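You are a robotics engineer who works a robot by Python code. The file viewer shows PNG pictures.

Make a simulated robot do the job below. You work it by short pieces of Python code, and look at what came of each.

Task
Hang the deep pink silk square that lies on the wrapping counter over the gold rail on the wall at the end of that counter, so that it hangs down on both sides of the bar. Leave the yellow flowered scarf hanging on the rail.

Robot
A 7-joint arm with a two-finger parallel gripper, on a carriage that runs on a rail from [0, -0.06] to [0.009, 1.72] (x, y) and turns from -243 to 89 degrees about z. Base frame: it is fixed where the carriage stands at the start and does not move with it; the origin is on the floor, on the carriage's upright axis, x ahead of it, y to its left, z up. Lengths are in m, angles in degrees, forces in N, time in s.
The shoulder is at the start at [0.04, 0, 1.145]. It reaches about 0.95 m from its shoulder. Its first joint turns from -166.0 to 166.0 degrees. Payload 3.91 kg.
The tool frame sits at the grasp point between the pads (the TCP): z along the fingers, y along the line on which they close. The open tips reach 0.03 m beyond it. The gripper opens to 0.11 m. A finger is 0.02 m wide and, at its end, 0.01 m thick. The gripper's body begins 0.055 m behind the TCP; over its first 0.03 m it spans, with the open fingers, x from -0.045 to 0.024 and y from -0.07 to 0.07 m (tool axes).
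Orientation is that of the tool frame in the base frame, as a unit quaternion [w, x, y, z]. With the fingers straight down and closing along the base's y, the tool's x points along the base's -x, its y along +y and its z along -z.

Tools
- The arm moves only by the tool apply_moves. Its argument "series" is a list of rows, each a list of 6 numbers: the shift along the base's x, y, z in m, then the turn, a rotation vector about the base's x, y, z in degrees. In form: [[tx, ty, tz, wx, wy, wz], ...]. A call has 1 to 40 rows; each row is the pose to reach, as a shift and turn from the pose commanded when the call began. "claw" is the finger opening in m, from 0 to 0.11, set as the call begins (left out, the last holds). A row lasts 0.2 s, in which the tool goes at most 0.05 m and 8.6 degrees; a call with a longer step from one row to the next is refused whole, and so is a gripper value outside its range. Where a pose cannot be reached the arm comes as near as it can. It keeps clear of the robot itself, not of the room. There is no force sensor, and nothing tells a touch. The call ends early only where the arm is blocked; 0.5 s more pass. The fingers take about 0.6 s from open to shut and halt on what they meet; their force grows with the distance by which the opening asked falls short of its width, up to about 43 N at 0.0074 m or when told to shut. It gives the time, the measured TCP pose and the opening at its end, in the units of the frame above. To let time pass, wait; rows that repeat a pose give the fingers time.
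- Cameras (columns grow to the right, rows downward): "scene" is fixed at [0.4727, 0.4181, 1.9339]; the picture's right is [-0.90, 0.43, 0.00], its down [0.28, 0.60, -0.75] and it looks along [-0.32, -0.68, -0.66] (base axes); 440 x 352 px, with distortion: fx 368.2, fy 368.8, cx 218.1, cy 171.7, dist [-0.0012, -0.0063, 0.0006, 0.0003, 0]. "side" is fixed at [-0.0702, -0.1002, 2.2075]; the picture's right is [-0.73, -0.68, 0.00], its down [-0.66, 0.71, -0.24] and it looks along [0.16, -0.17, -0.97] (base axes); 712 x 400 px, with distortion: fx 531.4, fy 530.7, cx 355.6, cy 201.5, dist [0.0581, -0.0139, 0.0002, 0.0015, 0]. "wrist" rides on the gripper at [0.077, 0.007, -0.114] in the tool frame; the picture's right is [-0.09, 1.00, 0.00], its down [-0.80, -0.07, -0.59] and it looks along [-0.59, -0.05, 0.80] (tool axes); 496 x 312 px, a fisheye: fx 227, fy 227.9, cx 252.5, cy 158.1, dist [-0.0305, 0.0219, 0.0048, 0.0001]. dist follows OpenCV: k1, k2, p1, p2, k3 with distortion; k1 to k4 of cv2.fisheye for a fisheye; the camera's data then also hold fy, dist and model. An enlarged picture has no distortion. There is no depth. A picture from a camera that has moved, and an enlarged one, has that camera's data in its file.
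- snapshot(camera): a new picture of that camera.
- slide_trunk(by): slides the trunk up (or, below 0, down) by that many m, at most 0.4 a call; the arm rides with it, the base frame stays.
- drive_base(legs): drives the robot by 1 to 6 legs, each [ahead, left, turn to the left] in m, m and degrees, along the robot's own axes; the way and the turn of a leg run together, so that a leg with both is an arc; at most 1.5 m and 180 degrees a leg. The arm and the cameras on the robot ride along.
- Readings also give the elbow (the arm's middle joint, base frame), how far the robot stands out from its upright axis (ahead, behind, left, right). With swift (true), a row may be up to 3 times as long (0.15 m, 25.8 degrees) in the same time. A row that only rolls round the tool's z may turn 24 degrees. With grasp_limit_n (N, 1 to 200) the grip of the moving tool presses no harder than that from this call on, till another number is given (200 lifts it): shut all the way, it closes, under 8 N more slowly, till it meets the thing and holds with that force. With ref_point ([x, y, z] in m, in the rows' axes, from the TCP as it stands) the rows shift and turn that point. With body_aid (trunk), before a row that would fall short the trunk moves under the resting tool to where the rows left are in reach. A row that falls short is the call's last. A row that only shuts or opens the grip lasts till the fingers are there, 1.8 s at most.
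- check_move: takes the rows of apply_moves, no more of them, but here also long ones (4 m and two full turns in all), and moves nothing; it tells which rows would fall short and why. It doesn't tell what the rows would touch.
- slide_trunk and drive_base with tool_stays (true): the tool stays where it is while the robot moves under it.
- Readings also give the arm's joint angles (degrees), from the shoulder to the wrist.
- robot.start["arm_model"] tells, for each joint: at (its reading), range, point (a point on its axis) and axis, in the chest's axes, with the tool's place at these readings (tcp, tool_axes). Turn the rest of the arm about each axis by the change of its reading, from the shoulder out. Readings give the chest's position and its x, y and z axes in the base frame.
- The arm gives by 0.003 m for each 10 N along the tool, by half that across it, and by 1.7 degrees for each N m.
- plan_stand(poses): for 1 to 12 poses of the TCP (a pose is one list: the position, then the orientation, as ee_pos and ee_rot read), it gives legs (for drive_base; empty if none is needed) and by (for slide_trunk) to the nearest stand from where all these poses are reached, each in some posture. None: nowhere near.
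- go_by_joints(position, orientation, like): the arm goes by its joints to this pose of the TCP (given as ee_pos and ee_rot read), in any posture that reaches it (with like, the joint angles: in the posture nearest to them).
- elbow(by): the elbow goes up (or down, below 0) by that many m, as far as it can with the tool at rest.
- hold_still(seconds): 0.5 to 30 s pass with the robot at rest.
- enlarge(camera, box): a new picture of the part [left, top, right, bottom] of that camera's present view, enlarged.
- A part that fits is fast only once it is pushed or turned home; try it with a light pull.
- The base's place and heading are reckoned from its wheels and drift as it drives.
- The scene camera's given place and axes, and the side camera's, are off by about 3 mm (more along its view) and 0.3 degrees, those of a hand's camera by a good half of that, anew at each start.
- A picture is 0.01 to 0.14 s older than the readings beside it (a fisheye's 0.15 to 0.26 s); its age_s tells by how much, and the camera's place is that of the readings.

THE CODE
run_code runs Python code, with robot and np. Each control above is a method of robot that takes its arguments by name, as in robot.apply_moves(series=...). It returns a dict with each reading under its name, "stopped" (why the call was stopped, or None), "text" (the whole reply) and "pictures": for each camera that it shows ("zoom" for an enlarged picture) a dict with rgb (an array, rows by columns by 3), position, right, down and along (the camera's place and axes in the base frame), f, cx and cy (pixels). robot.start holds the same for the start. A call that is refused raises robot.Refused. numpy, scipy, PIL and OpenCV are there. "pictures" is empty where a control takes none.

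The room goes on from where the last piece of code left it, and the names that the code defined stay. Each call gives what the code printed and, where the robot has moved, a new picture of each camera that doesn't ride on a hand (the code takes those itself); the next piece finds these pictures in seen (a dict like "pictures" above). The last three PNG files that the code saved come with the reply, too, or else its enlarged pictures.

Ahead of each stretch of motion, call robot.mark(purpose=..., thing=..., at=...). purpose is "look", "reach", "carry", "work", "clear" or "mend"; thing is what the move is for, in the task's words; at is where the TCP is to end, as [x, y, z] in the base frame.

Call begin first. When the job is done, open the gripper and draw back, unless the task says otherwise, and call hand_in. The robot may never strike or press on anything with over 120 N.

Request:
begin()

```text
The code runs in /workdir/runs/start0.
t: 0.0
ee_pos: [0.0539, -0.3358, 1.5071]
ee_rot: [0.0, 0.0, 1.0, -0.001]
finger_gap: 0.1099
joint angles: [74.2, -1.8, -12.6, 66.6, -0.5, 115.1, -87.0]
elbow: [0.0409, -0.0269, 1.5273]
trunk travel left (down, up): [-0.59, 0.0]
robot x, y, heading: [-0.0022, -0.0002, -0.1]
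stands out: [0.209, 0.209, 1.931, 0.406]
chest position: [0.0007, -0.0004, 1.1437]
chest axes: [[1.0, 0.0, 0.0], [0.0, 1.0, 0.0], [0.0, 0.0, 1.0]]
at 0 s; pictures: scene, side
```

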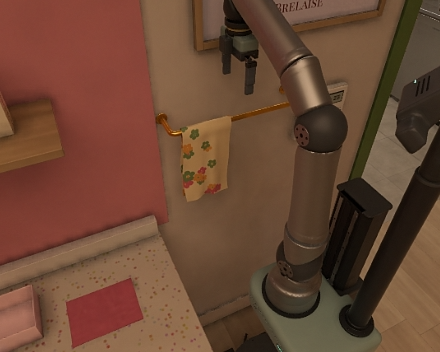

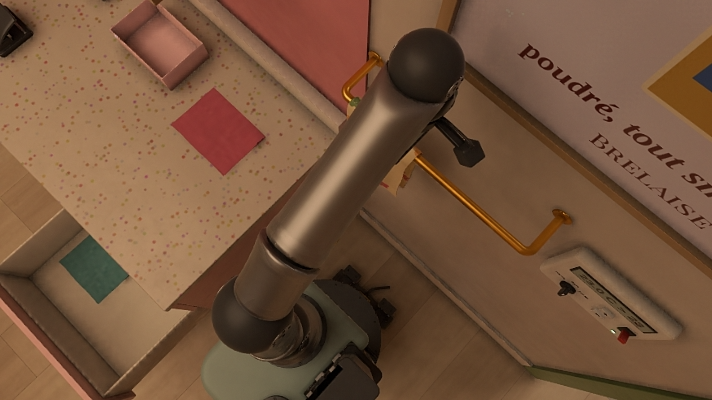

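```python
import json
print({k:(v if k not in('pictures',) else None) for k,v in robot.start.items()})
for k,p in robot.start['pictures'].items():
    print(k,{a:b for a,b in p.items() if a!='rgb'})
from PIL import Image
def save(p,n,s=1):
    im=Image.fromarray(p['rgb'])
    if s!=1: im=im.resize((int(im.width*s),int(im.height*s)),Image.LANCZOS)
    im.save(n)
Z={}
r=robot.enlarge(camera='scene',box=[50,260,165,352]); Z['sc_sq']=r['pictures']['zoom']; print(r['text']); print({a:b for a,b in Z['sc_sq'].items() if a!='rgb'},Z['sc_sq']['rgb'].shape)
r=robot.enlarge(camera='side',box=[150,75,290,185]); Z['si_sq']=r['pictures']['zoom'];print(Z['si_sq']['rgb'].shape)
r=robot.snapshot(camera='wrist'); Z['w0']=r['pictures']['wrist']; print({a:b for a,b in Z['w0'].items() if a!='rgb'})
save(Z['sc_sq'],'a.png');save(Z['si_sq'],'b.png');save(Z['w0'],'c.png',2)
```

```text
{'stopped': None, 'text': 't: 0.0\nee_pos: [0.0539, -0.3358, 1.5071]\nee_rot: [0.0, 0.0, 1.0, -0.001]\nfinger_gap: 0.1099\njoint angles: [74.2, -1.8, -12.6, 66.6, -0.5, 115.1, -87.0]\nelbow: [0.0409, -0.0269, 1.5273]\ntrunk travel left (down, up): [-0.59, 0.0]\nrobot x, y, heading: [-0.0022, -0.0002, -0.1]\nstands out: [0.209, 0.209, 1.931, 0.406]\nchest position: [0.0007, -0.0004, 1.1437]\nchest axes: [[1.0, 0.0, 0.0], [0.0, 1.0, 0.0], [0.0, 0.0, 1.0]]', 't': 0.0, 'ee_pos': [0.0539, -0.3358, 1.5071], 'ee_rot': [0.0, 0.0, 1.0, -0.001], 'finger_gap': 0.1099, 'joint angles': [74.2, -1.8, -12.6, 66.6, -0.5, 115.1, -87.0], 'elbow': [0.0409, -0.0269, 1.5273], 'trunk travel left (down, up)': [-0.59, 0.0], 'robot x, y, heading': [-0.0022, -0.0002, -0.1], 'stands out': [0.209, 0.209, 1.931, 0.406], 'chest position': [0.0007, -0.0004, 1.1437], 'chest axes': [[1.0, 0.0, 0.0], [0.0, 1.0, 0.0], [0.0, 0.0, 1.0]], 'pictures':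 None, 'arm_model': {'at': [74.2, -1.77, -12.61, 66.64, -0.47, 115.08, -87.02], 'range': [[-164.0, 164.0], [-84.0, 118.0], [-147.0, 147.0], [2.0, 147.0], [-164.0, 164.0], [-115.0, 115.0], [-172.0, 172.0]], 'point': [[0.04, 0.0, -0.16], [0.04, 0.0, 0.0], [0.039, 0.0034, 0.1139], [0.0389, -0.0264, 0.381], [0.0433, -0.1146, 0.464], [0.055, -0.336, 0.5678], [0.0549, -0.3361, 0.4978]], 'axis': [[0.0, 0.0, -1.0], [0.9622, 0.2723, 0.0], [-0.0084, 0.0297, 0.9995], [0.9984, 0.0558, 0.0067], [0.0477, -0.9044, 0.424], [0.9986, 0.0523, -0.0007], [-0.0007, -0.0002, -1.0]], 'slides': [False, False, False, False, False, False, False], 'tcp': [0.0548, -0.3361, 0.3628], 'tool_axes': [[-1.0, -0.0003, 0.0007], [-0.0003, 1.0, -0.0002], [-0.0007, -0.0002, -1.0]]}}
scene {'position': array([0.4727, 0.4181, 1.9339]), 'right': array([-0.9031,  0.4294,  0.    ]), 'down': array([ 0.2843,  0.598 , -0.7494]), 'along': array([-0.3217, -0.6768, -0.6622]), 'f': 368.2, 'cx': 218.1, 'cy': 171.7, 'fy': 368.8, 'dist': array([-0.0012, -0.0063,  0.0006,  0.0003,  0.    ]), 'model': 'radial', 'age_s': 0.055}
wrist {'position': array([-0.0218, -0.3311,  1.6204]), 'right': array([ 8.970e-02,  9.959e-01, -4.000e-04]), 'down': array([ 0.8004, -0.0719,  0.5952]), 'along': array([ 0.5927, -0.0536, -0.8036]), 'f': 227.0, 'cx': 252.5, 'cy': 158.1, 'fy': 227.9, 'dist': array([-0.0305,  0.0219,  0.0048,  0.0001]), 'model': 'fisheye', 'age_s': 0.216}
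side {'position': array([-0.0702, -0.1002,  2.2075]), 'right': array([-0.7303, -0.6832,  0.    ]), 'down': array([-0.6638,  0.7095, -0.2367]), 'along': array([ 0.1617, -0.1729, -0.9716]), 'f': 531.4, 'cx': 355.6, 'cy': 201.5, 'fy': 530.7, 'dist': array([ 0.0581, -0.0139,  0.0002,  0.0015,  0.    ]), 'model': 'radial', 'age_s': 0.031}
3.81 times; it has an f, cx and cy of its own
{'position': array([0.4727, 0.4181, 1.9339]), 'right': array([-0.9031,  0.4294,  0.    ]), 'down': array([ 0.2843,  0.598 , -0.7494]), 'along': array([-0.3217, -0.6768, -0.6622]), 'f': 1403.0, 'cx': 642.0, 'cy': -335.8, 'age_s': 0.055} (351, 440, 3)
(398, 712, 3)
{'position': array([-0.0218, -0.3311,  1.6204]), 'right': array([ 8.970e-02,  9.959e-01, -4.000e-04]), 'down': array([ 0.8004, -0.0719,  0.5952]), 'along': array([ 0.5927, -0.0536, -0.8036]), 'f': 227.0, 'cx': 252.5, 'cy': 158.1, 'fy': 227.9, 'dist': array([-0.0305,  0.0219,  0.0048,  0.0001]), 'model': 'fisheye', 'age_s': 0.216}
at 0 s; pictures: a.png, b.png, c.png
```

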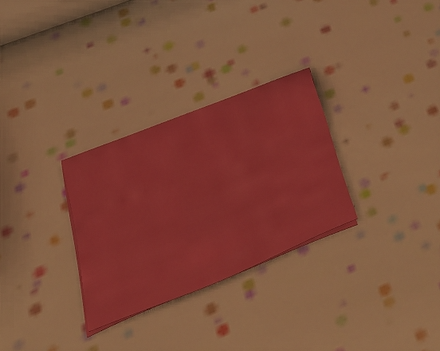

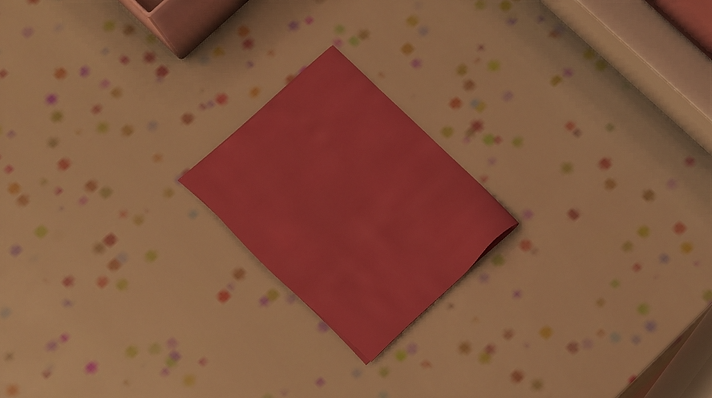

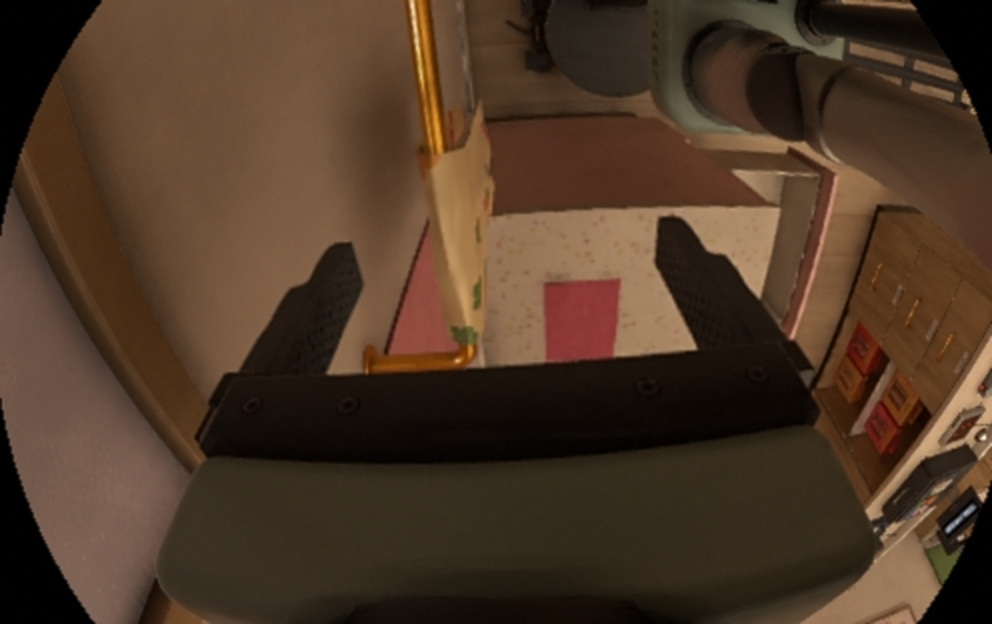

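```python
import cv2
def ray(p,u,v):
    fx=p['f'];fy=p.get('fy',fx)
    K=np.array([[fx,0,p['cx']],[0,fy,p['cy']],[0,0,1.]])
    pt=np.array([[[u,v]]],float)
    if p.get('model')=='fisheye':
        x,y=cv2.fisheye.undistortPoints(pt,K,np.array(p['dist'],float))[0,0]
    elif 'dist' in p:
        x,y=cv2.undistortPoints(pt,K,np.array(p['dist'],float))[0,0]
    else:
        x,y=(u-p['cx'])/fx,(v-p['cy'])/fy
    d=np.array(p['along'])+x*np.array(p['right'])+y*np.array(p['down'])
    return np.array(p['position']),d/np.linalg.norm(d)
def tri(*obs):
    A=np.zeros((3,3));b=np.zeros(3);R=[]
    for p,u,v in obs:
        o,d=ray(p,u,v);M=np.eye(3)-np.outer(d,d);A+=M;b+=M@o;R.append((o,M))
    X=np.linalg.solve(A,b)
    return X.round(4),[round(float(np.linalg.norm(M@(X-o))),4) for o,M in R]
def onz(p,u,v,z,ax=2):
    o,d=ray(p,u,v);return (o+d*(z-o[ax])/d[ax]).round(4)
def proj(p,X):
    X=np.array(X,float)-p['position'];c=np.array([X@p['right'],X@p['down'],X@p['along']])
    fx=p['f'];fy=p.get('fy',fx)
    K=np.array([[fx,0,p['cx']],[0,fy,p['cy']],[0,0,1.]])
    if p.get('model')=='fisheye':
        return cv2.fisheye.projectPoints(c.reshape(1,1,3),np.zeros(3),np.zeros(3),K,np.array(p['dist'],float))[0][0,0]
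    return cv2.projectPoints(c.reshape(1,1,3),np.zeros(3),np.zeros(3),K,np.array(p.get('dist',np.zeros(5)),float))[0][0,0]
a,b=Z['sc_sq'],Z['si_sq']
for o in [((a,62,160),(b,333,45)),((a,310,68),(b,518,224)),((a,357,221),(b,367,364)),((a,86,334),(b,179,180))]:
    print(tri(*o))
def zoom(cam,box,key,fn=None,s=1):
    r=robot.enlarge(camera=cam,box=box); Z[key]=r['pictures']['zoom']
    if fn: save(Z[key],fn,s)
    return Z[key]
zoom('scene',[140,70,320,214],'sc_rail','a.png',2)
zoom('side',[320,30,600,280],'si_rail','b.png',2)
zoom('side',[220,115,280,175],'si_fold','c.png',2)
print(Z['si_rail']['rgb'].shape)
```

```text
(array([ 0.6434, -0.3059,  0.889 ]), [0.0009, 0.0009])
(array([ 0.4409, -0.3002,  0.8926]), [0.0011, 0.0011])
(array([ 0.4442, -0.1526,  0.8924]), [0.0012, 0.0012])
(array([ 0.6475, -0.1556,  0.8898]), [0.0014, 0.0014])
(398, 712, 3)
at 0 s; pictures: a.png, b.png, c.png
```

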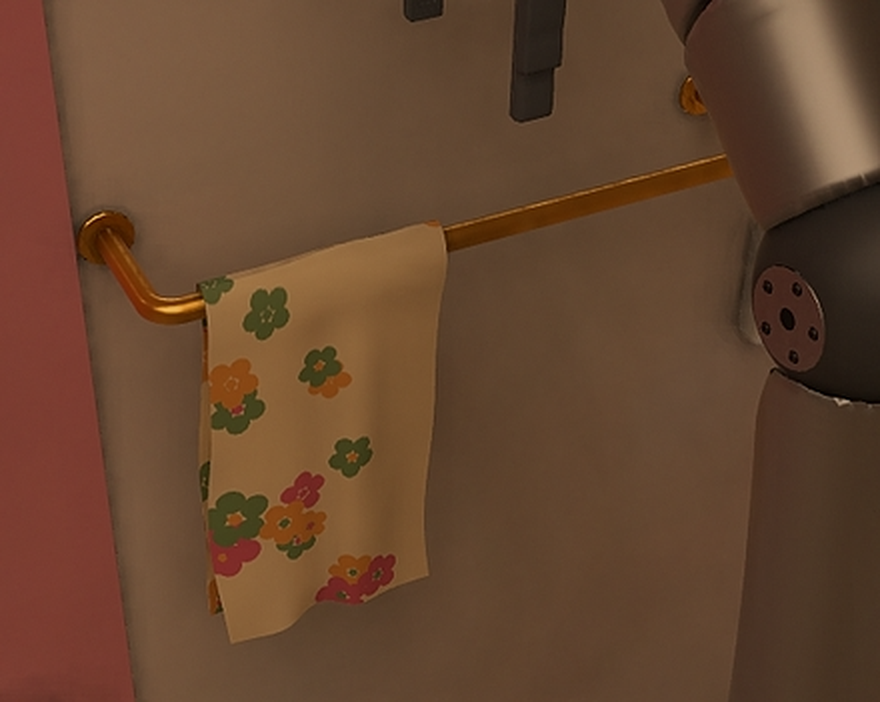

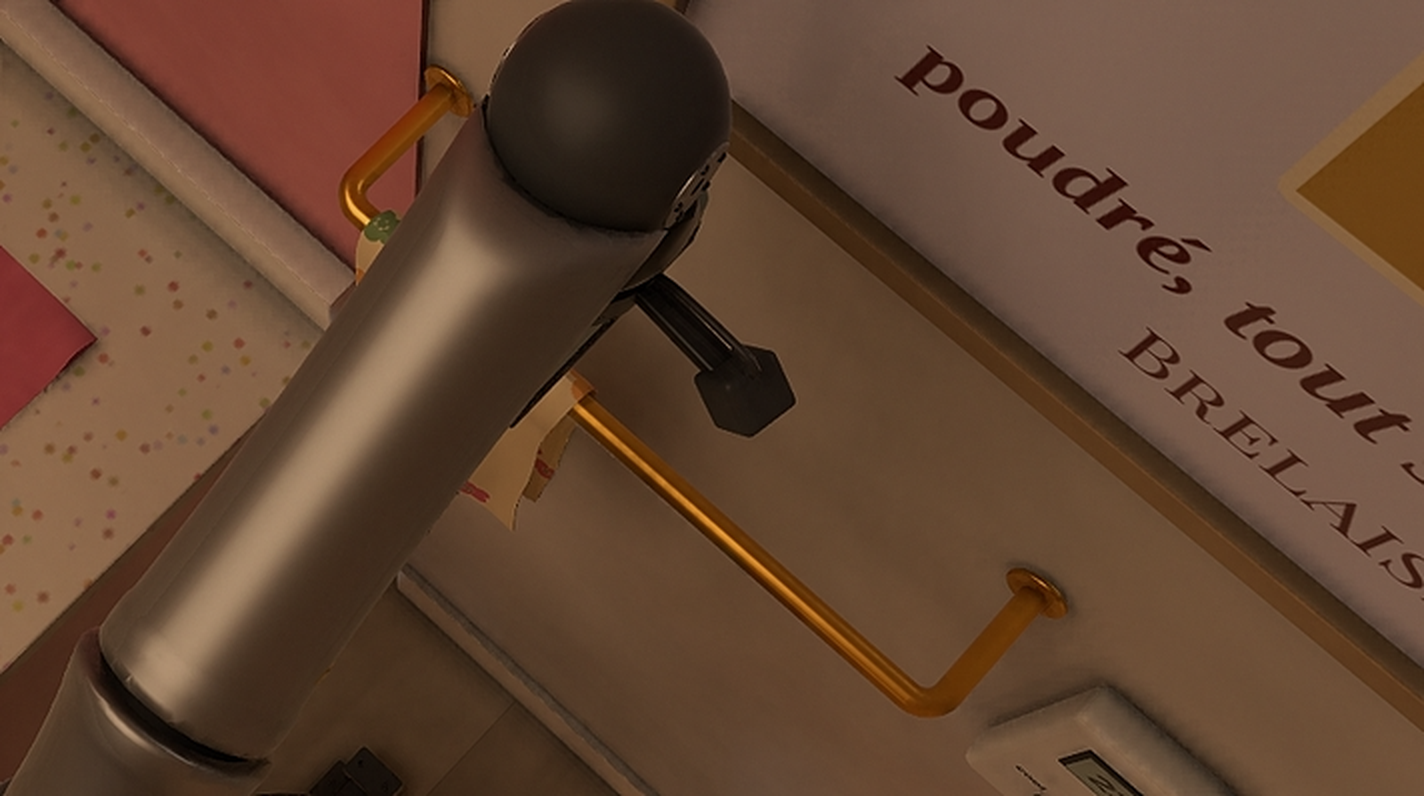

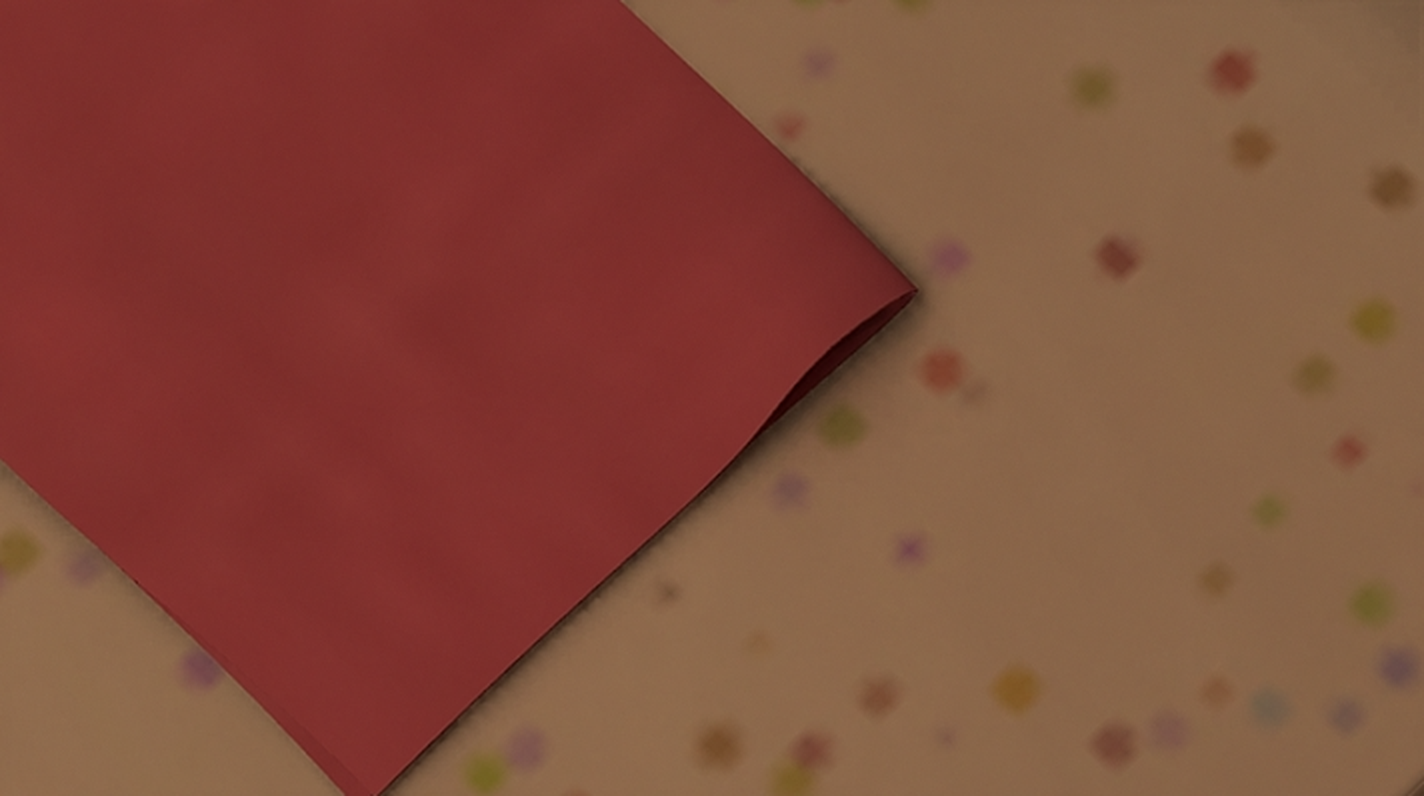

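```python
a,b,w=Z['sc_rail'],Z['si_rail'],Z['w0']
print('mount L',tri((a,106/2,236/2),(b,449/2,91/2)))
print('mount L w',tri((a,106/2,236/2),(b,449/2,91/2),(w,370/2,361/2)))
print('mount R',tri((a,700/2,95/2),(b,1038/2,593/2)))
print('corner L',tri((a,160/2,312/2),(b,350/2,195/2),(w,468/2,358/2)))
print('scarf end',tri((a,447/2,238/2),(b,584/2,405/2),(w,432/2,155/2)))
print('scarf corner',tri((a,428/2,576/2),(b,514/2,530/2)))
S=robot.start['pictures']
zoom('side',[400,140,600,280],'si_rail2','a.png',2)
zoom('scene',[0,200,220,352],'sc_counter','b.png',2)
zoom('side',[90,0,400,330],'si_counter','c.png',2)
```

```text
mount L (array([ 0.23  , -0.4745,  1.3361]), [0.0017, 0.0017])
mount L w (array([ 0.2295, -0.4747,  1.3345]), [0.0028, 0.0007, 0.0022])
mount R (array([-0.1932, -0.4751,  1.33  ]), [0.0022, 0.0022])
corner L (array([ 0.2274, -0.387 ,  1.337 ]), [0.0017, 0.0025, 0.0022])
scarf end (array([ 0.0505, -0.3837,  1.3403]), [0.0021, 0.0021, 0.0035])
scarf corner (array([ 0.061 , -0.3718,  1.0728]), [0.001, 0.001])
at 0 s; pictures: a.png, b.png, c.png
```

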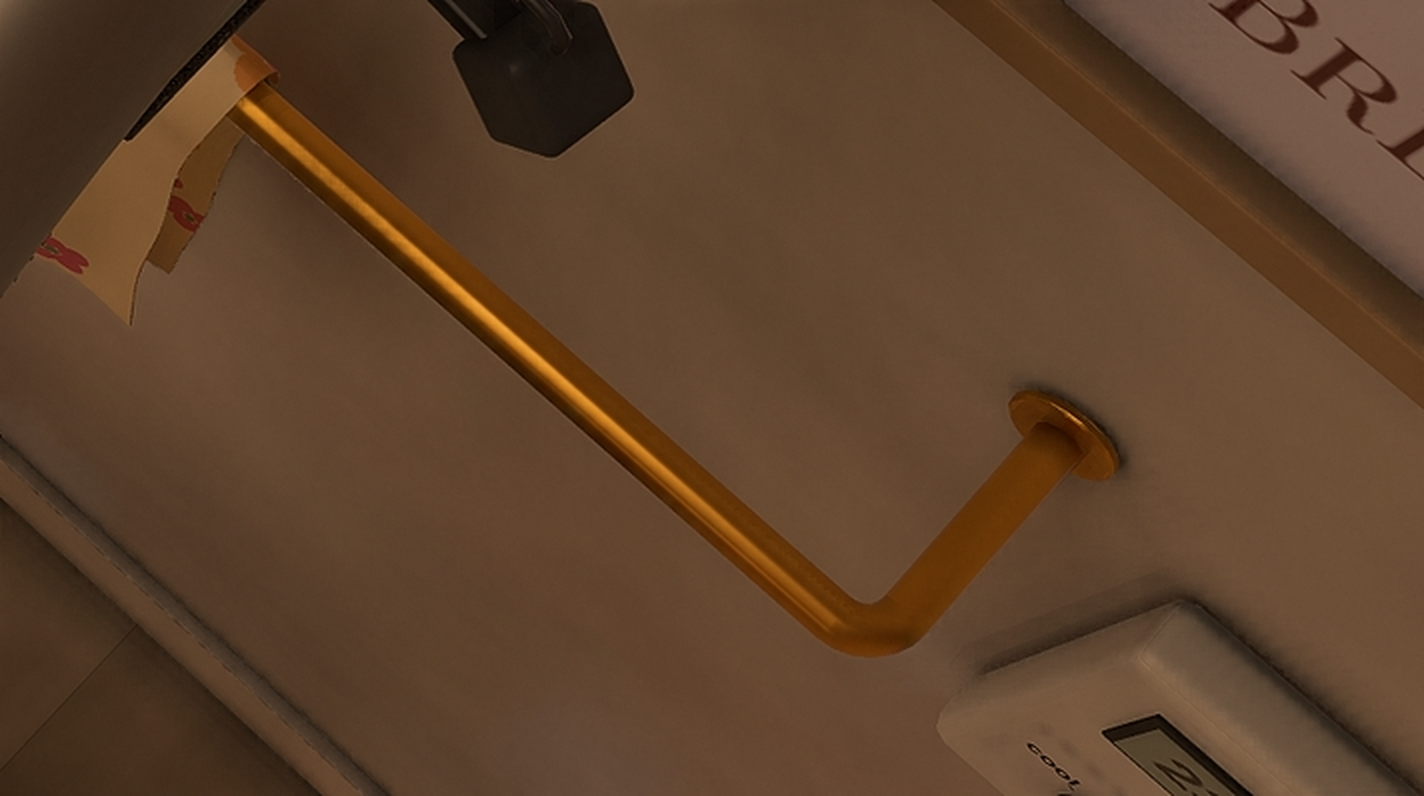

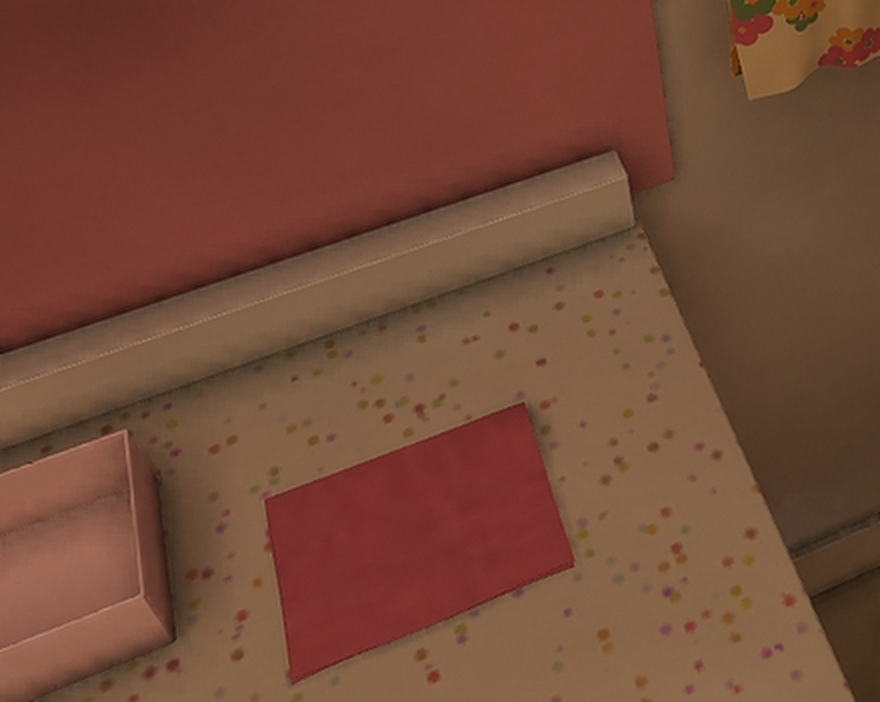

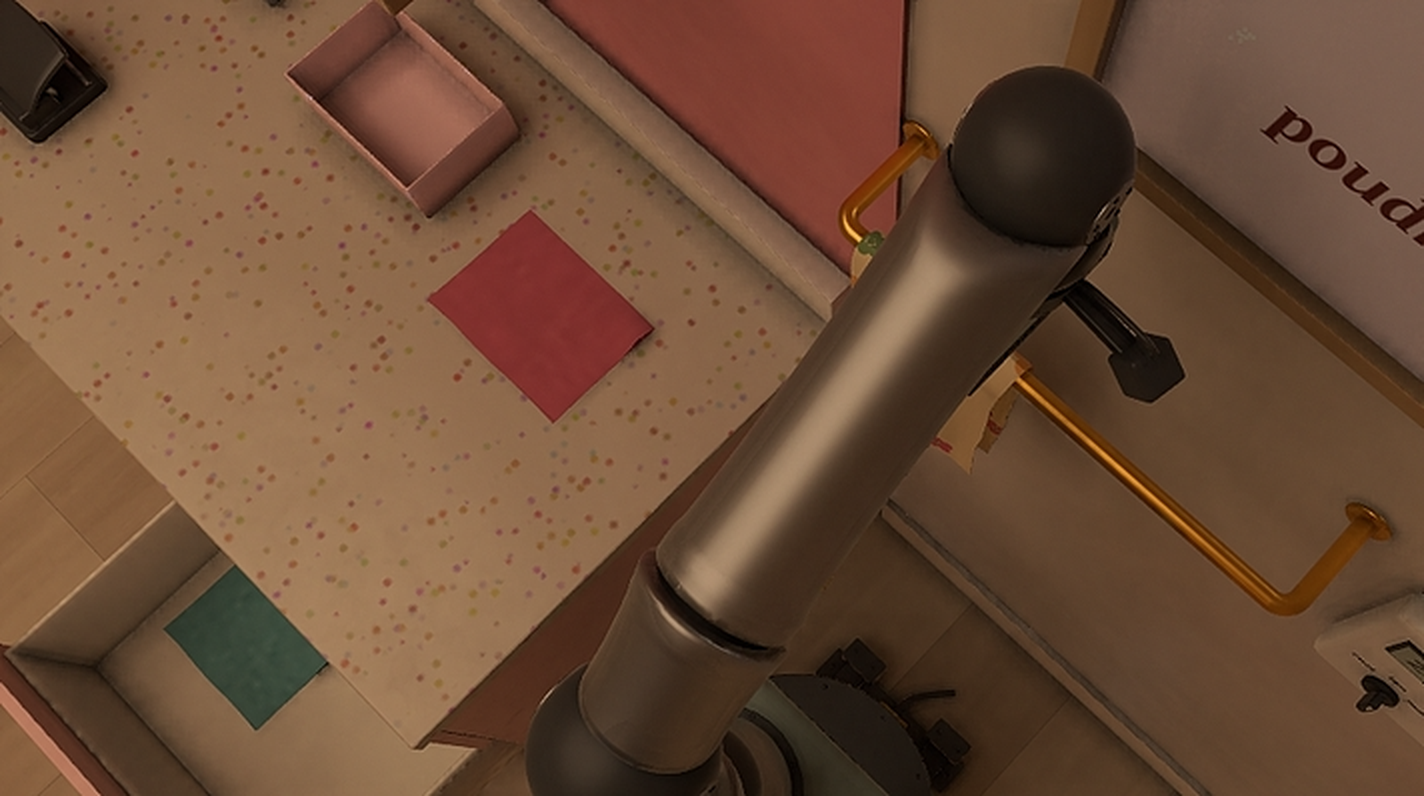

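```python
p=Z['si_rail2']
for uv in [(254,101),(560,372),(830,612),(868,632),(1052,442)]:
    print(uv,onz(p,uv[0]/2,uv[1]/2,1.335))
print('bar dia',np.linalg.norm(onz(p,575/2,355/2,1.335)-onz(p,545/2,390/2,1.335)))
# counter plane by photometric match between scene and side pictures
a=Z['sc_counter'];b=zoom('side',[130,40,340,230],'si_c2')
def ortho(p,z,xr,yr,res=0.001):
    xs=np.arange(*xr,res);ys=np.arange(*yr,res);X,Y=np.meshgrid(xs,ys)
    P=np.stack([X,Y,np.full_like(X,z)],-1)-p['position']
    c=np.stack([P@p['right'],P@p['down'],P@p['along']],-1)
    if p.get('model')=='fisheye':
        K=np.array([[p['f'],0,p['cx']],[0,p['fy'],p['cy']],[0,0,1.]])
        uv=cv2.fisheye.projectPoints(c.reshape(-1,1,3),np.zeros(3),np.zeros(3),K,np.array(p['dist'],float))[0].reshape(X.shape+(2,))
        u,v=uv[...,0],uv[...,1]
    else:
        u=p['cx']+p['f']*c[...,0]/c[...,2];v=p['cy']+p['f']*c[...,1]/c[...,2]
    return cv2.remap(p['rgb'],u.astype('f4'),v.astype('f4'),cv2.INTER_LINEAR)
for z in [0.88,0.885,0.89,0.895]:
    A=ortho(a,z,(0.33,0.43),(-0.38,-0.12))[...,2].astype('f4');B=ortho(b,z,(0.33,0.43),(-0.38,-0.12))[...,2].astype('f4')
    A-=cv2.GaussianBlur(A,(0,0),6);B-=cv2.GaussianBlur(B,(0,0),6)
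    print(z,cv2.phaseCorrelate(cv2.GaussianBlur(A,(0,0),1),cv2.GaussianBlur(B,(0,0),1)))
sc,si=S['scene'],S['side']
print('shelf back corner',onz(sc,48,100,-0.478,1))
print('frame corner',onz(sc,195,51,-0.455,1),onz(sc,195,51,-0.478,1))
zoom('scene',[170,0,290,96],'sc_frame','a.png',2)
zoom('side',[410,0,560,110],'si_frame','b.png',1.5)
zoom('scene',[0,60,150,180],'sc_shelf','c.png',2)
```

```text
(254, 101) [ 0.0497 -0.3853  1.335 ]
(560, 372) [-0.0726 -0.3841  1.335 ]
(830, 612) [-0.1763 -0.3829  1.335 ]
(868, 632) [-0.1881 -0.3858  1.335 ]
(1052, 442) [-0.1923 -0.467   1.335 ]
bar dia 0.014205632685663801
0.88 ((1.800850681872916, 8.680537742362404), 0.18944948069254558)
0.885 ((3.750028110472215, 20.67350909521238), 0.006850527728045428)
0.89 ((-0.9226131891681817, 1.6122612690879237), 0.4000188268025716)
0.895 ((-4.182177192869936, -0.29350564665344336), 0.6365070241292318)
shelf back corner [ 0.5095 -0.478   1.4676]
frame corner [ 0.1252 -0.455   1.5295] [ 0.116  -0.478   1.5188]
at 0 s; pictures: a.png, b.png, c.png
```

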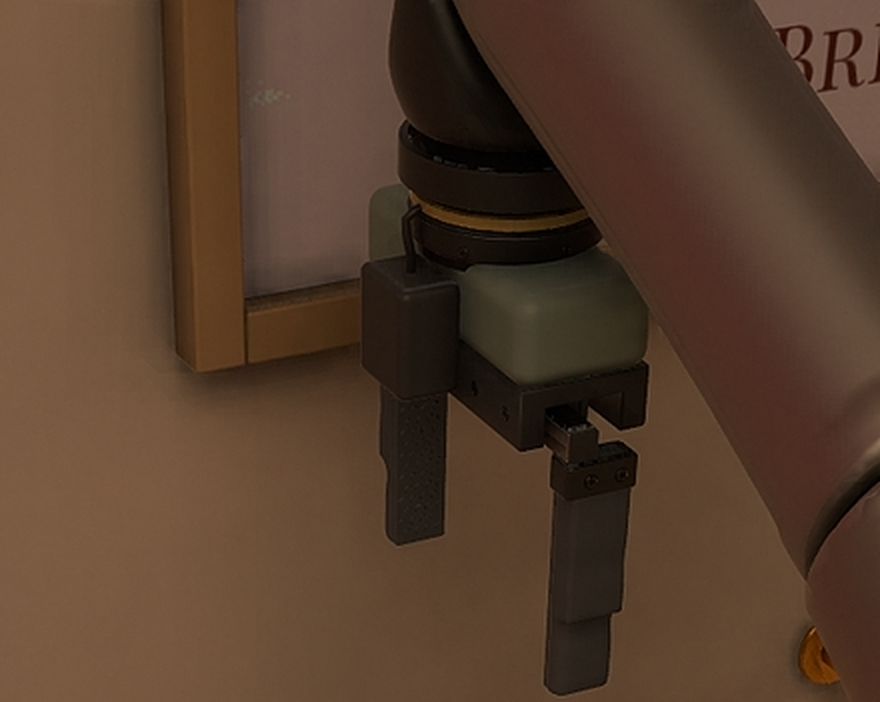

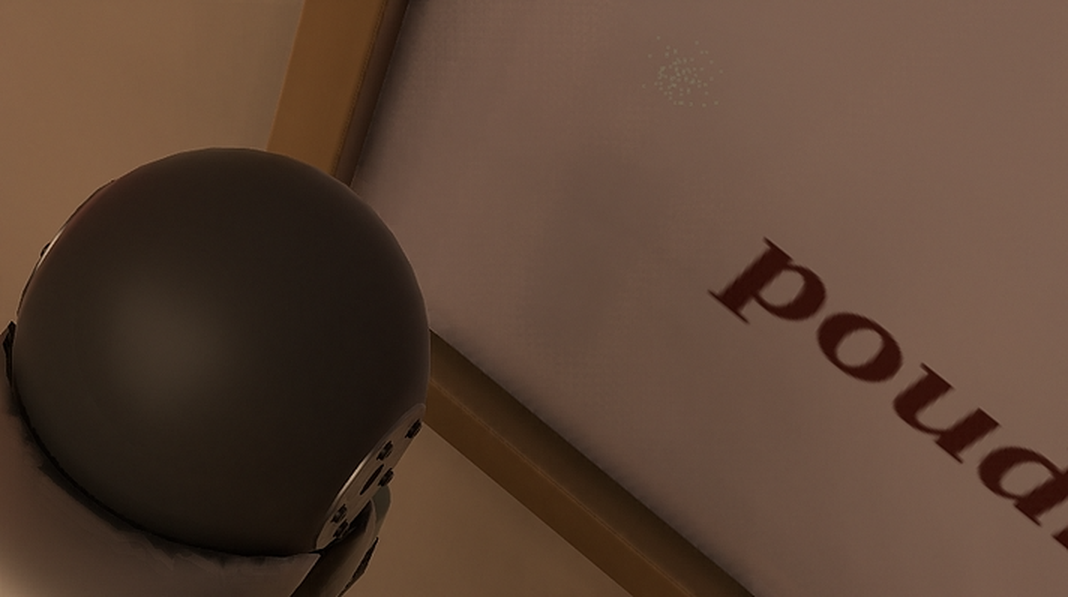

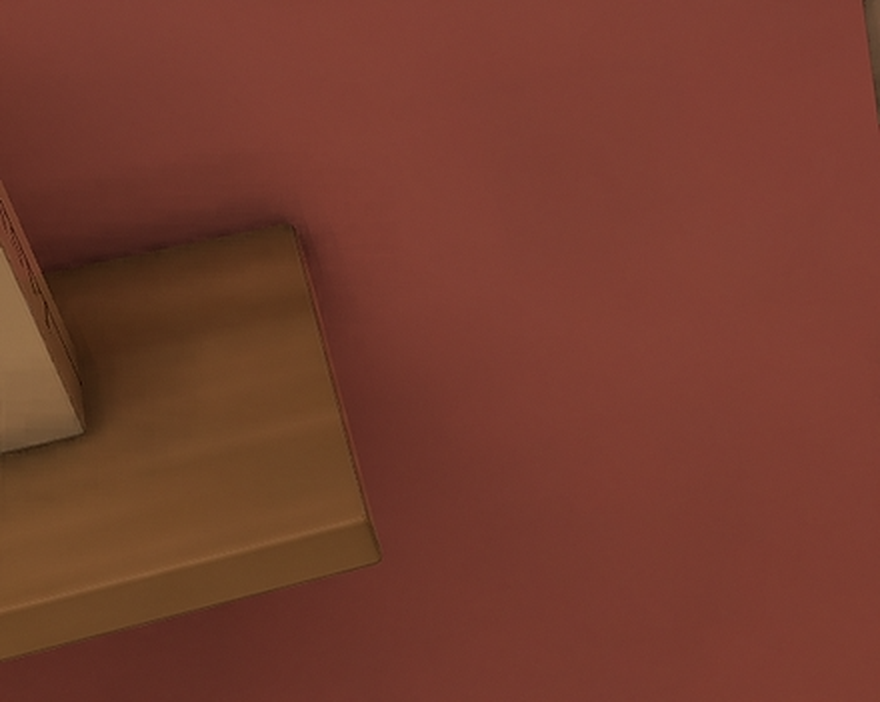

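```python
from scipy.spatial.transform import Rotation as Rot, Slerp
def q2R(q): return Rot.from_quat([q[1],q[2],q[3],q[0]])
def R2q(R): x,y,z,w=R.as_quat(); return [w,x,y,z]
R0=Rot.from_matrix(np.diag([-1.,1,-1]))
cmd={'p':np.array(robot.start['ee_pos']),'R':q2R(robot.start['ee_rot'])}
def bez(P,t):
    P=[np.array(p,float) for p in P]
    while len(P)>1: P=[(1-t)*a+t*b for a,b in zip(P[:-1],P[1:])]
    return P[0]
def curve(P,R1,n,rot=(0,1),p0=None,Rs=None,ease=True):
    p0=cmd['p'] if p0 is None else p0; Rs=cmd['R'] if Rs is None else Rs
    ts=np.linspace(0,1,400);pts=np.array([bez([p0]+list(P),t) for t in ts])
    s=np.r_[0,np.cumsum(np.linalg.norm(np.diff(pts,axis=0),axis=1))];s=s/s[-1]
    u=(np.arange(n)+.5)/n; v=np.minimum(1,np.minimum(u,1-u)/0.18+0.15) if ease else np.ones(n)
    f=np.cumsum(v)/v.sum(); sl=Slerp([0,1],Rot.concatenate([Rs,R1]))
    return [(np.array([np.interp(k,s,pts[:,i]) for i in range(3)]),sl(float(np.clip((k-rot[0])/(rot[1]-rot[0]),0,1)))) for k in f]
def rows(poses):
    return [list(map(float,np.r_[p-cmd['p'],(R*cmd['R'].inv()).as_rotvec(degrees=True)])) for p,R in poses]
def go(poses,**kw):
    r=robot.apply_moves(series=rows(poses),**kw)
    cmd['p'],cmd['R']=poses[-1][0].copy(),poses[-1][1]
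    print(r['text']); print('stopped',r['stopped'],'err',(np.array(r['ee_pos'])-cmd['p']).round(4),(q2R(r['ee_rot'])*cmd['R'].inv()).as_rotvec(degrees=True).round(2))
    return r
Rpick=Rot.from_euler('z',88.6,degrees=True)*R0
app=curve([(0.30,-0.22,1.50),(0.43,-0.228,1.25),(0.458,-0.228,0.975)],Rpick,22,rot=(0.05,0.85))
for p,R in app: print(p.round(3))
print(robot.check_move(series=rows(app))['text'])
```

```text
[ 0.064 -0.331  1.507]
[ 0.082 -0.323  1.505]
[ 0.11  -0.311  1.501]
[ 0.145 -0.296  1.492]
[ 0.179 -0.283  1.479]
[ 0.213 -0.272  1.462]
[ 0.244 -0.262  1.441]
[ 0.273 -0.253  1.417]
[ 0.3   -0.246  1.39 ]
[ 0.325 -0.241  1.36 ]
[ 0.347 -0.237  1.328]
[ 0.366 -0.234  1.295]
[ 0.384 -0.231  1.26 ]
[ 0.399 -0.23   1.224]
[ 0.413 -0.229  1.188]
[ 0.425 -0.228  1.15 ]
[ 0.435 -0.228  1.113]
[ 0.443 -0.228  1.075]
[ 0.45  -0.228  1.036]
[ 0.454 -0.228  1.006]
[ 0.457 -0.228  0.986]
[ 0.458 -0.228  0.975]
every row is in reach
at 0 s; pictures: scene, side
```

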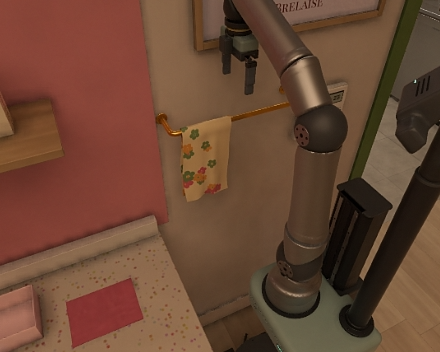

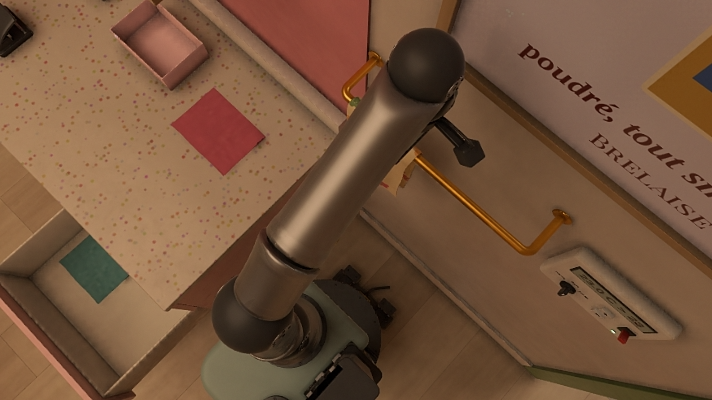

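```python
robot.mark(purpose='reach',thing='deep pink silk square',at=[0.462,-0.228,0.92])
r=go(app,claw=0.05)
Z['w1']=robot.snapshot(camera='wrist')['pictures']['wrist']
save(Z['w1'],'a.png',2)
zoom('scene',[70,230,190,326],'sc1','b.png',2)
zoom('side',[170,80,310,190],'si1','c.png',1.5)
```

```text
t: 4.9
ee_pos: [0.4604, -0.228, 0.9747]
ee_rot: [-0.001, -0.7, 0.714, 0.001]
finger_gap: 0.05
joint angles: [41.4, 33.0, 16.0, 111.5, -14.3, 37.6, -105.3]
elbow: [0.2265, -0.1496, 1.4454]
joints allow a turn about the tool's z of: [340.0, -110.0]
trunk travel left (down, up): [-0.59, 0.0]
robot x, y, heading: [-0.0022, -0.0002, -0.1]
stands out: [0.516, 0.209, 1.931, 0.331]
chest position: [0.0006, -0.0004, 1.1435]
chest axes: [[1.0, 0.0, 0.0001], [0.0, 1.0, 0.0], [-0.0001, 0.0, 1.0]]
stopped None err [ 0.0024  0.     -0.0003] [0.   0.16 0.27]
at 5 s; pictures: scene, side, a.png, b.png, c.png
```

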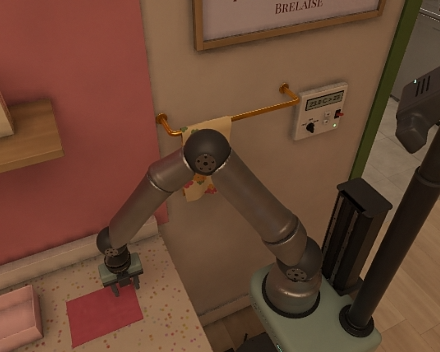

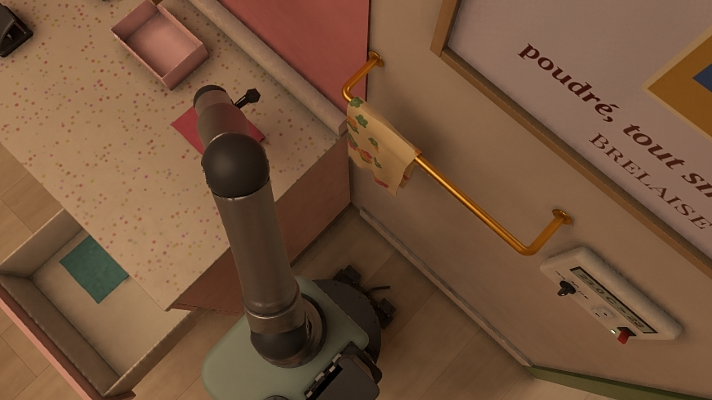

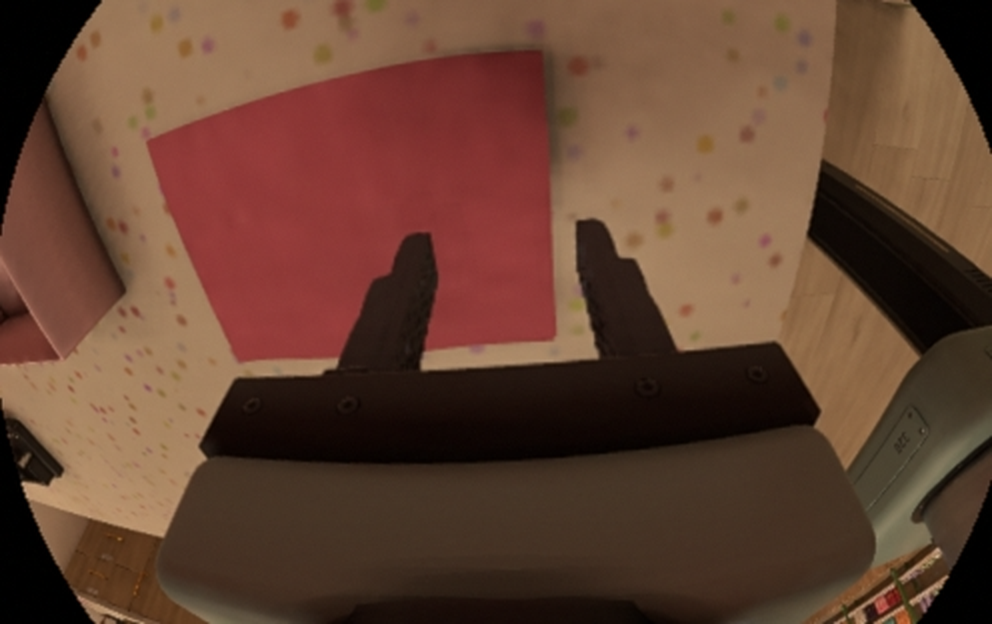

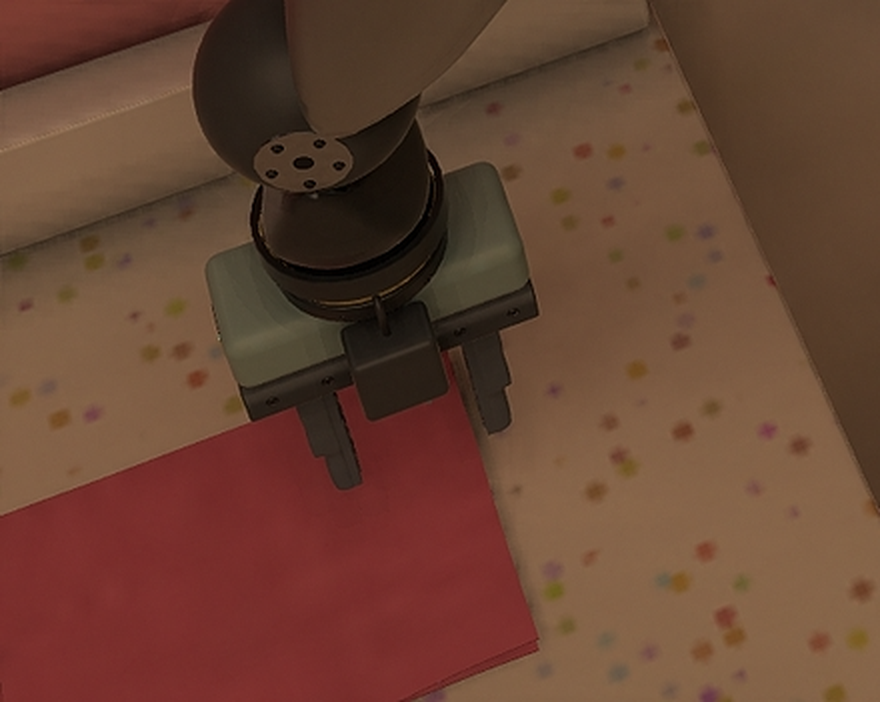

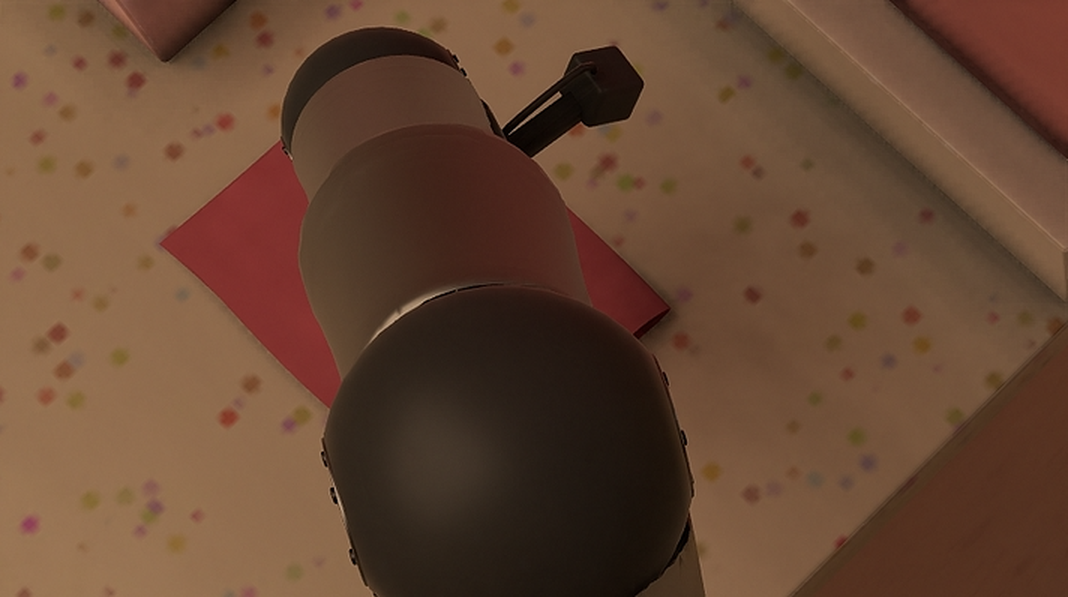

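```python
w=Z['w1'];print({k:v for k,v in w.items() if k!='rgb'})
ref=Z['si_c2']
xr,yr=(0.31,0.70),(-0.39,-0.12)
def prep(I):
    I=I.astype('f4');g=np.log(I[...,1]+5)+np.log(I[...,2]+5);return cv2.GaussianBlur(g,(0,0),1.2)-cv2.GaussianBlur(g,(0,0),7)
B=ortho(ref,0.89,xr,yr)
def match(A,B,pts,h=22,s=9):
    a,b=prep(A),prep(B);out=[]
    for x,y in pts:
        i,j=int((y-yr[0])*1000),int((x-xr[0])*1000)
        if min(i,j)<h+s: continue
        m=cv2.matchTemplate(a[i-h-s:i+h+s,j-h-s:j+h+s],b[i-h:i+h,j-h:j+h],cv2.TM_CCOEFF_NORMED)
        _,v,_,(u,t)=cv2.minMaxLoc(m)
        if 0<u<2*s and 0<t<2*s:
            du=(m[t,u-1]-m[t,u+1])/(2*(m[t,u-1]-2*m[t,u]+m[t,u+1]));dt=(m[t-1,u]-m[t+1,u])/(2*(m[t-1,u]-2*m[t,u]+m[t+1,u]))
            out.append((x,y,round(float(u+du-s),1),round(float(t+dt-s),1),round(v,2)))
    return out
pts=[(0.35,-0.29),(0.36,-0.24),(0.39,-0.27),(0.36,-0.19),(0.41,-0.29),(0.53,-0.335),(0.57,-0.335),(0.62,-0.335),(0.665,-0.32)]
for z in [0.886,0.89,0.894]:
    print(z,match(ortho(w,z,xr,yr),B,pts))
A=ortho(w,0.89,xr,yr)
Image.fromarray(np.vstack([A,B])).resize((390*2,540*2)).save('a.png')
for uv in [(542,50),(555,339),(238,361),(148,141),(551,200)]: print(onz(w,uv[0]/2,uv[1]/2,0.892))
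for n,s_,uv in [('outer',-1,(577,221)),('inner',1,(431,233))]:
    Rm=q2R(r['ee_rot']);X=np.array(r['ee_pos'])+Rm.apply([0.01,-s_*0.025,0.03]);print(n,X,proj(w,X)*2,uv)
zoom('scene',[150,70,310,198],'sc_rail2','b.png',2)
zoom('side',[320,30,600,280],'si_rail3','c.png',2)
```

```text
{'position': array([ 0.451 , -0.3074,  1.0903]), 'right': array([-0.994 ,  0.1091,  0.0033]), 'down': array([0.0898, 0.7998, 0.5936]), 'along': array([ 0.0622,  0.5904, -0.8047]), 'f': 227.0, 'cx': 252.5, 'cy': 158.1, 'fy': 227.9, 'dist': array([-0.0305,  0.0219,  0.0048,  0.0001]), 'model': 'fisheye', 'age_s': 0.191}
0.886 [(0.39, -0.27, -8.4, 6.2, 0.93), (0.41, -0.29, -4.8, 4.9, 0.74), (0.57, -0.335, 4.9, 2.9, 0.47), (0.62, -0.335, 8.4, 2.3, 0.82)]
0.89 [(0.35, -0.29, -8.1, 4.1, 0.82), (0.36, -0.24, -7.6, 5.6, 0.96), (0.39, -0.27, -6.9, 5.1, 0.94), (0.36, -0.19, -8.5, 6.9, 0.86), (0.41, -0.29, -4.2, 4.7, 0.69), (0.57, -0.335, 2.2, 4.0, 0.48), (0.62, -0.335, 5.0, 3.0, 0.82), (0.665, -0.32, 6.5, 3.9, 0.93)]
0.894 [(0.35, -0.29, -5.9, 3.9, 0.79), (0.36, -0.24, -5.6, 4.1, 0.98), (0.39, -0.27, -5.3, 4.0, 0.95), (0.36, -0.19, -6.3, 4.3, 0.83), (0.41, -0.29, -3.6, 4.4, 0.65), (0.57, -0.335, -0.4, 4.7, 0.48), (0.62, -0.335, 1.5, 3.7, 0.8), (0.665, -0.32, 2.3, 3.9, 0.96)]
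[ 0.436  -0.2966  0.892 ]
[ 0.4399 -0.1428  0.892 ]
[ 0.6506 -0.1447  0.892 ]
[ 0.6448 -0.2996  0.892 ]
[ 0.4376 -0.2264  0.892 ]
outer [ 0.43512214 -0.2375022   0.94477111] [569.70085315 225.80349412] (577, 221)
inner [ 0.48511214 -0.2384922   0.94462969] [430.35187438 237.28470924] (431, 233)
at 5 s; pictures: a.png, b.png, c.png
```

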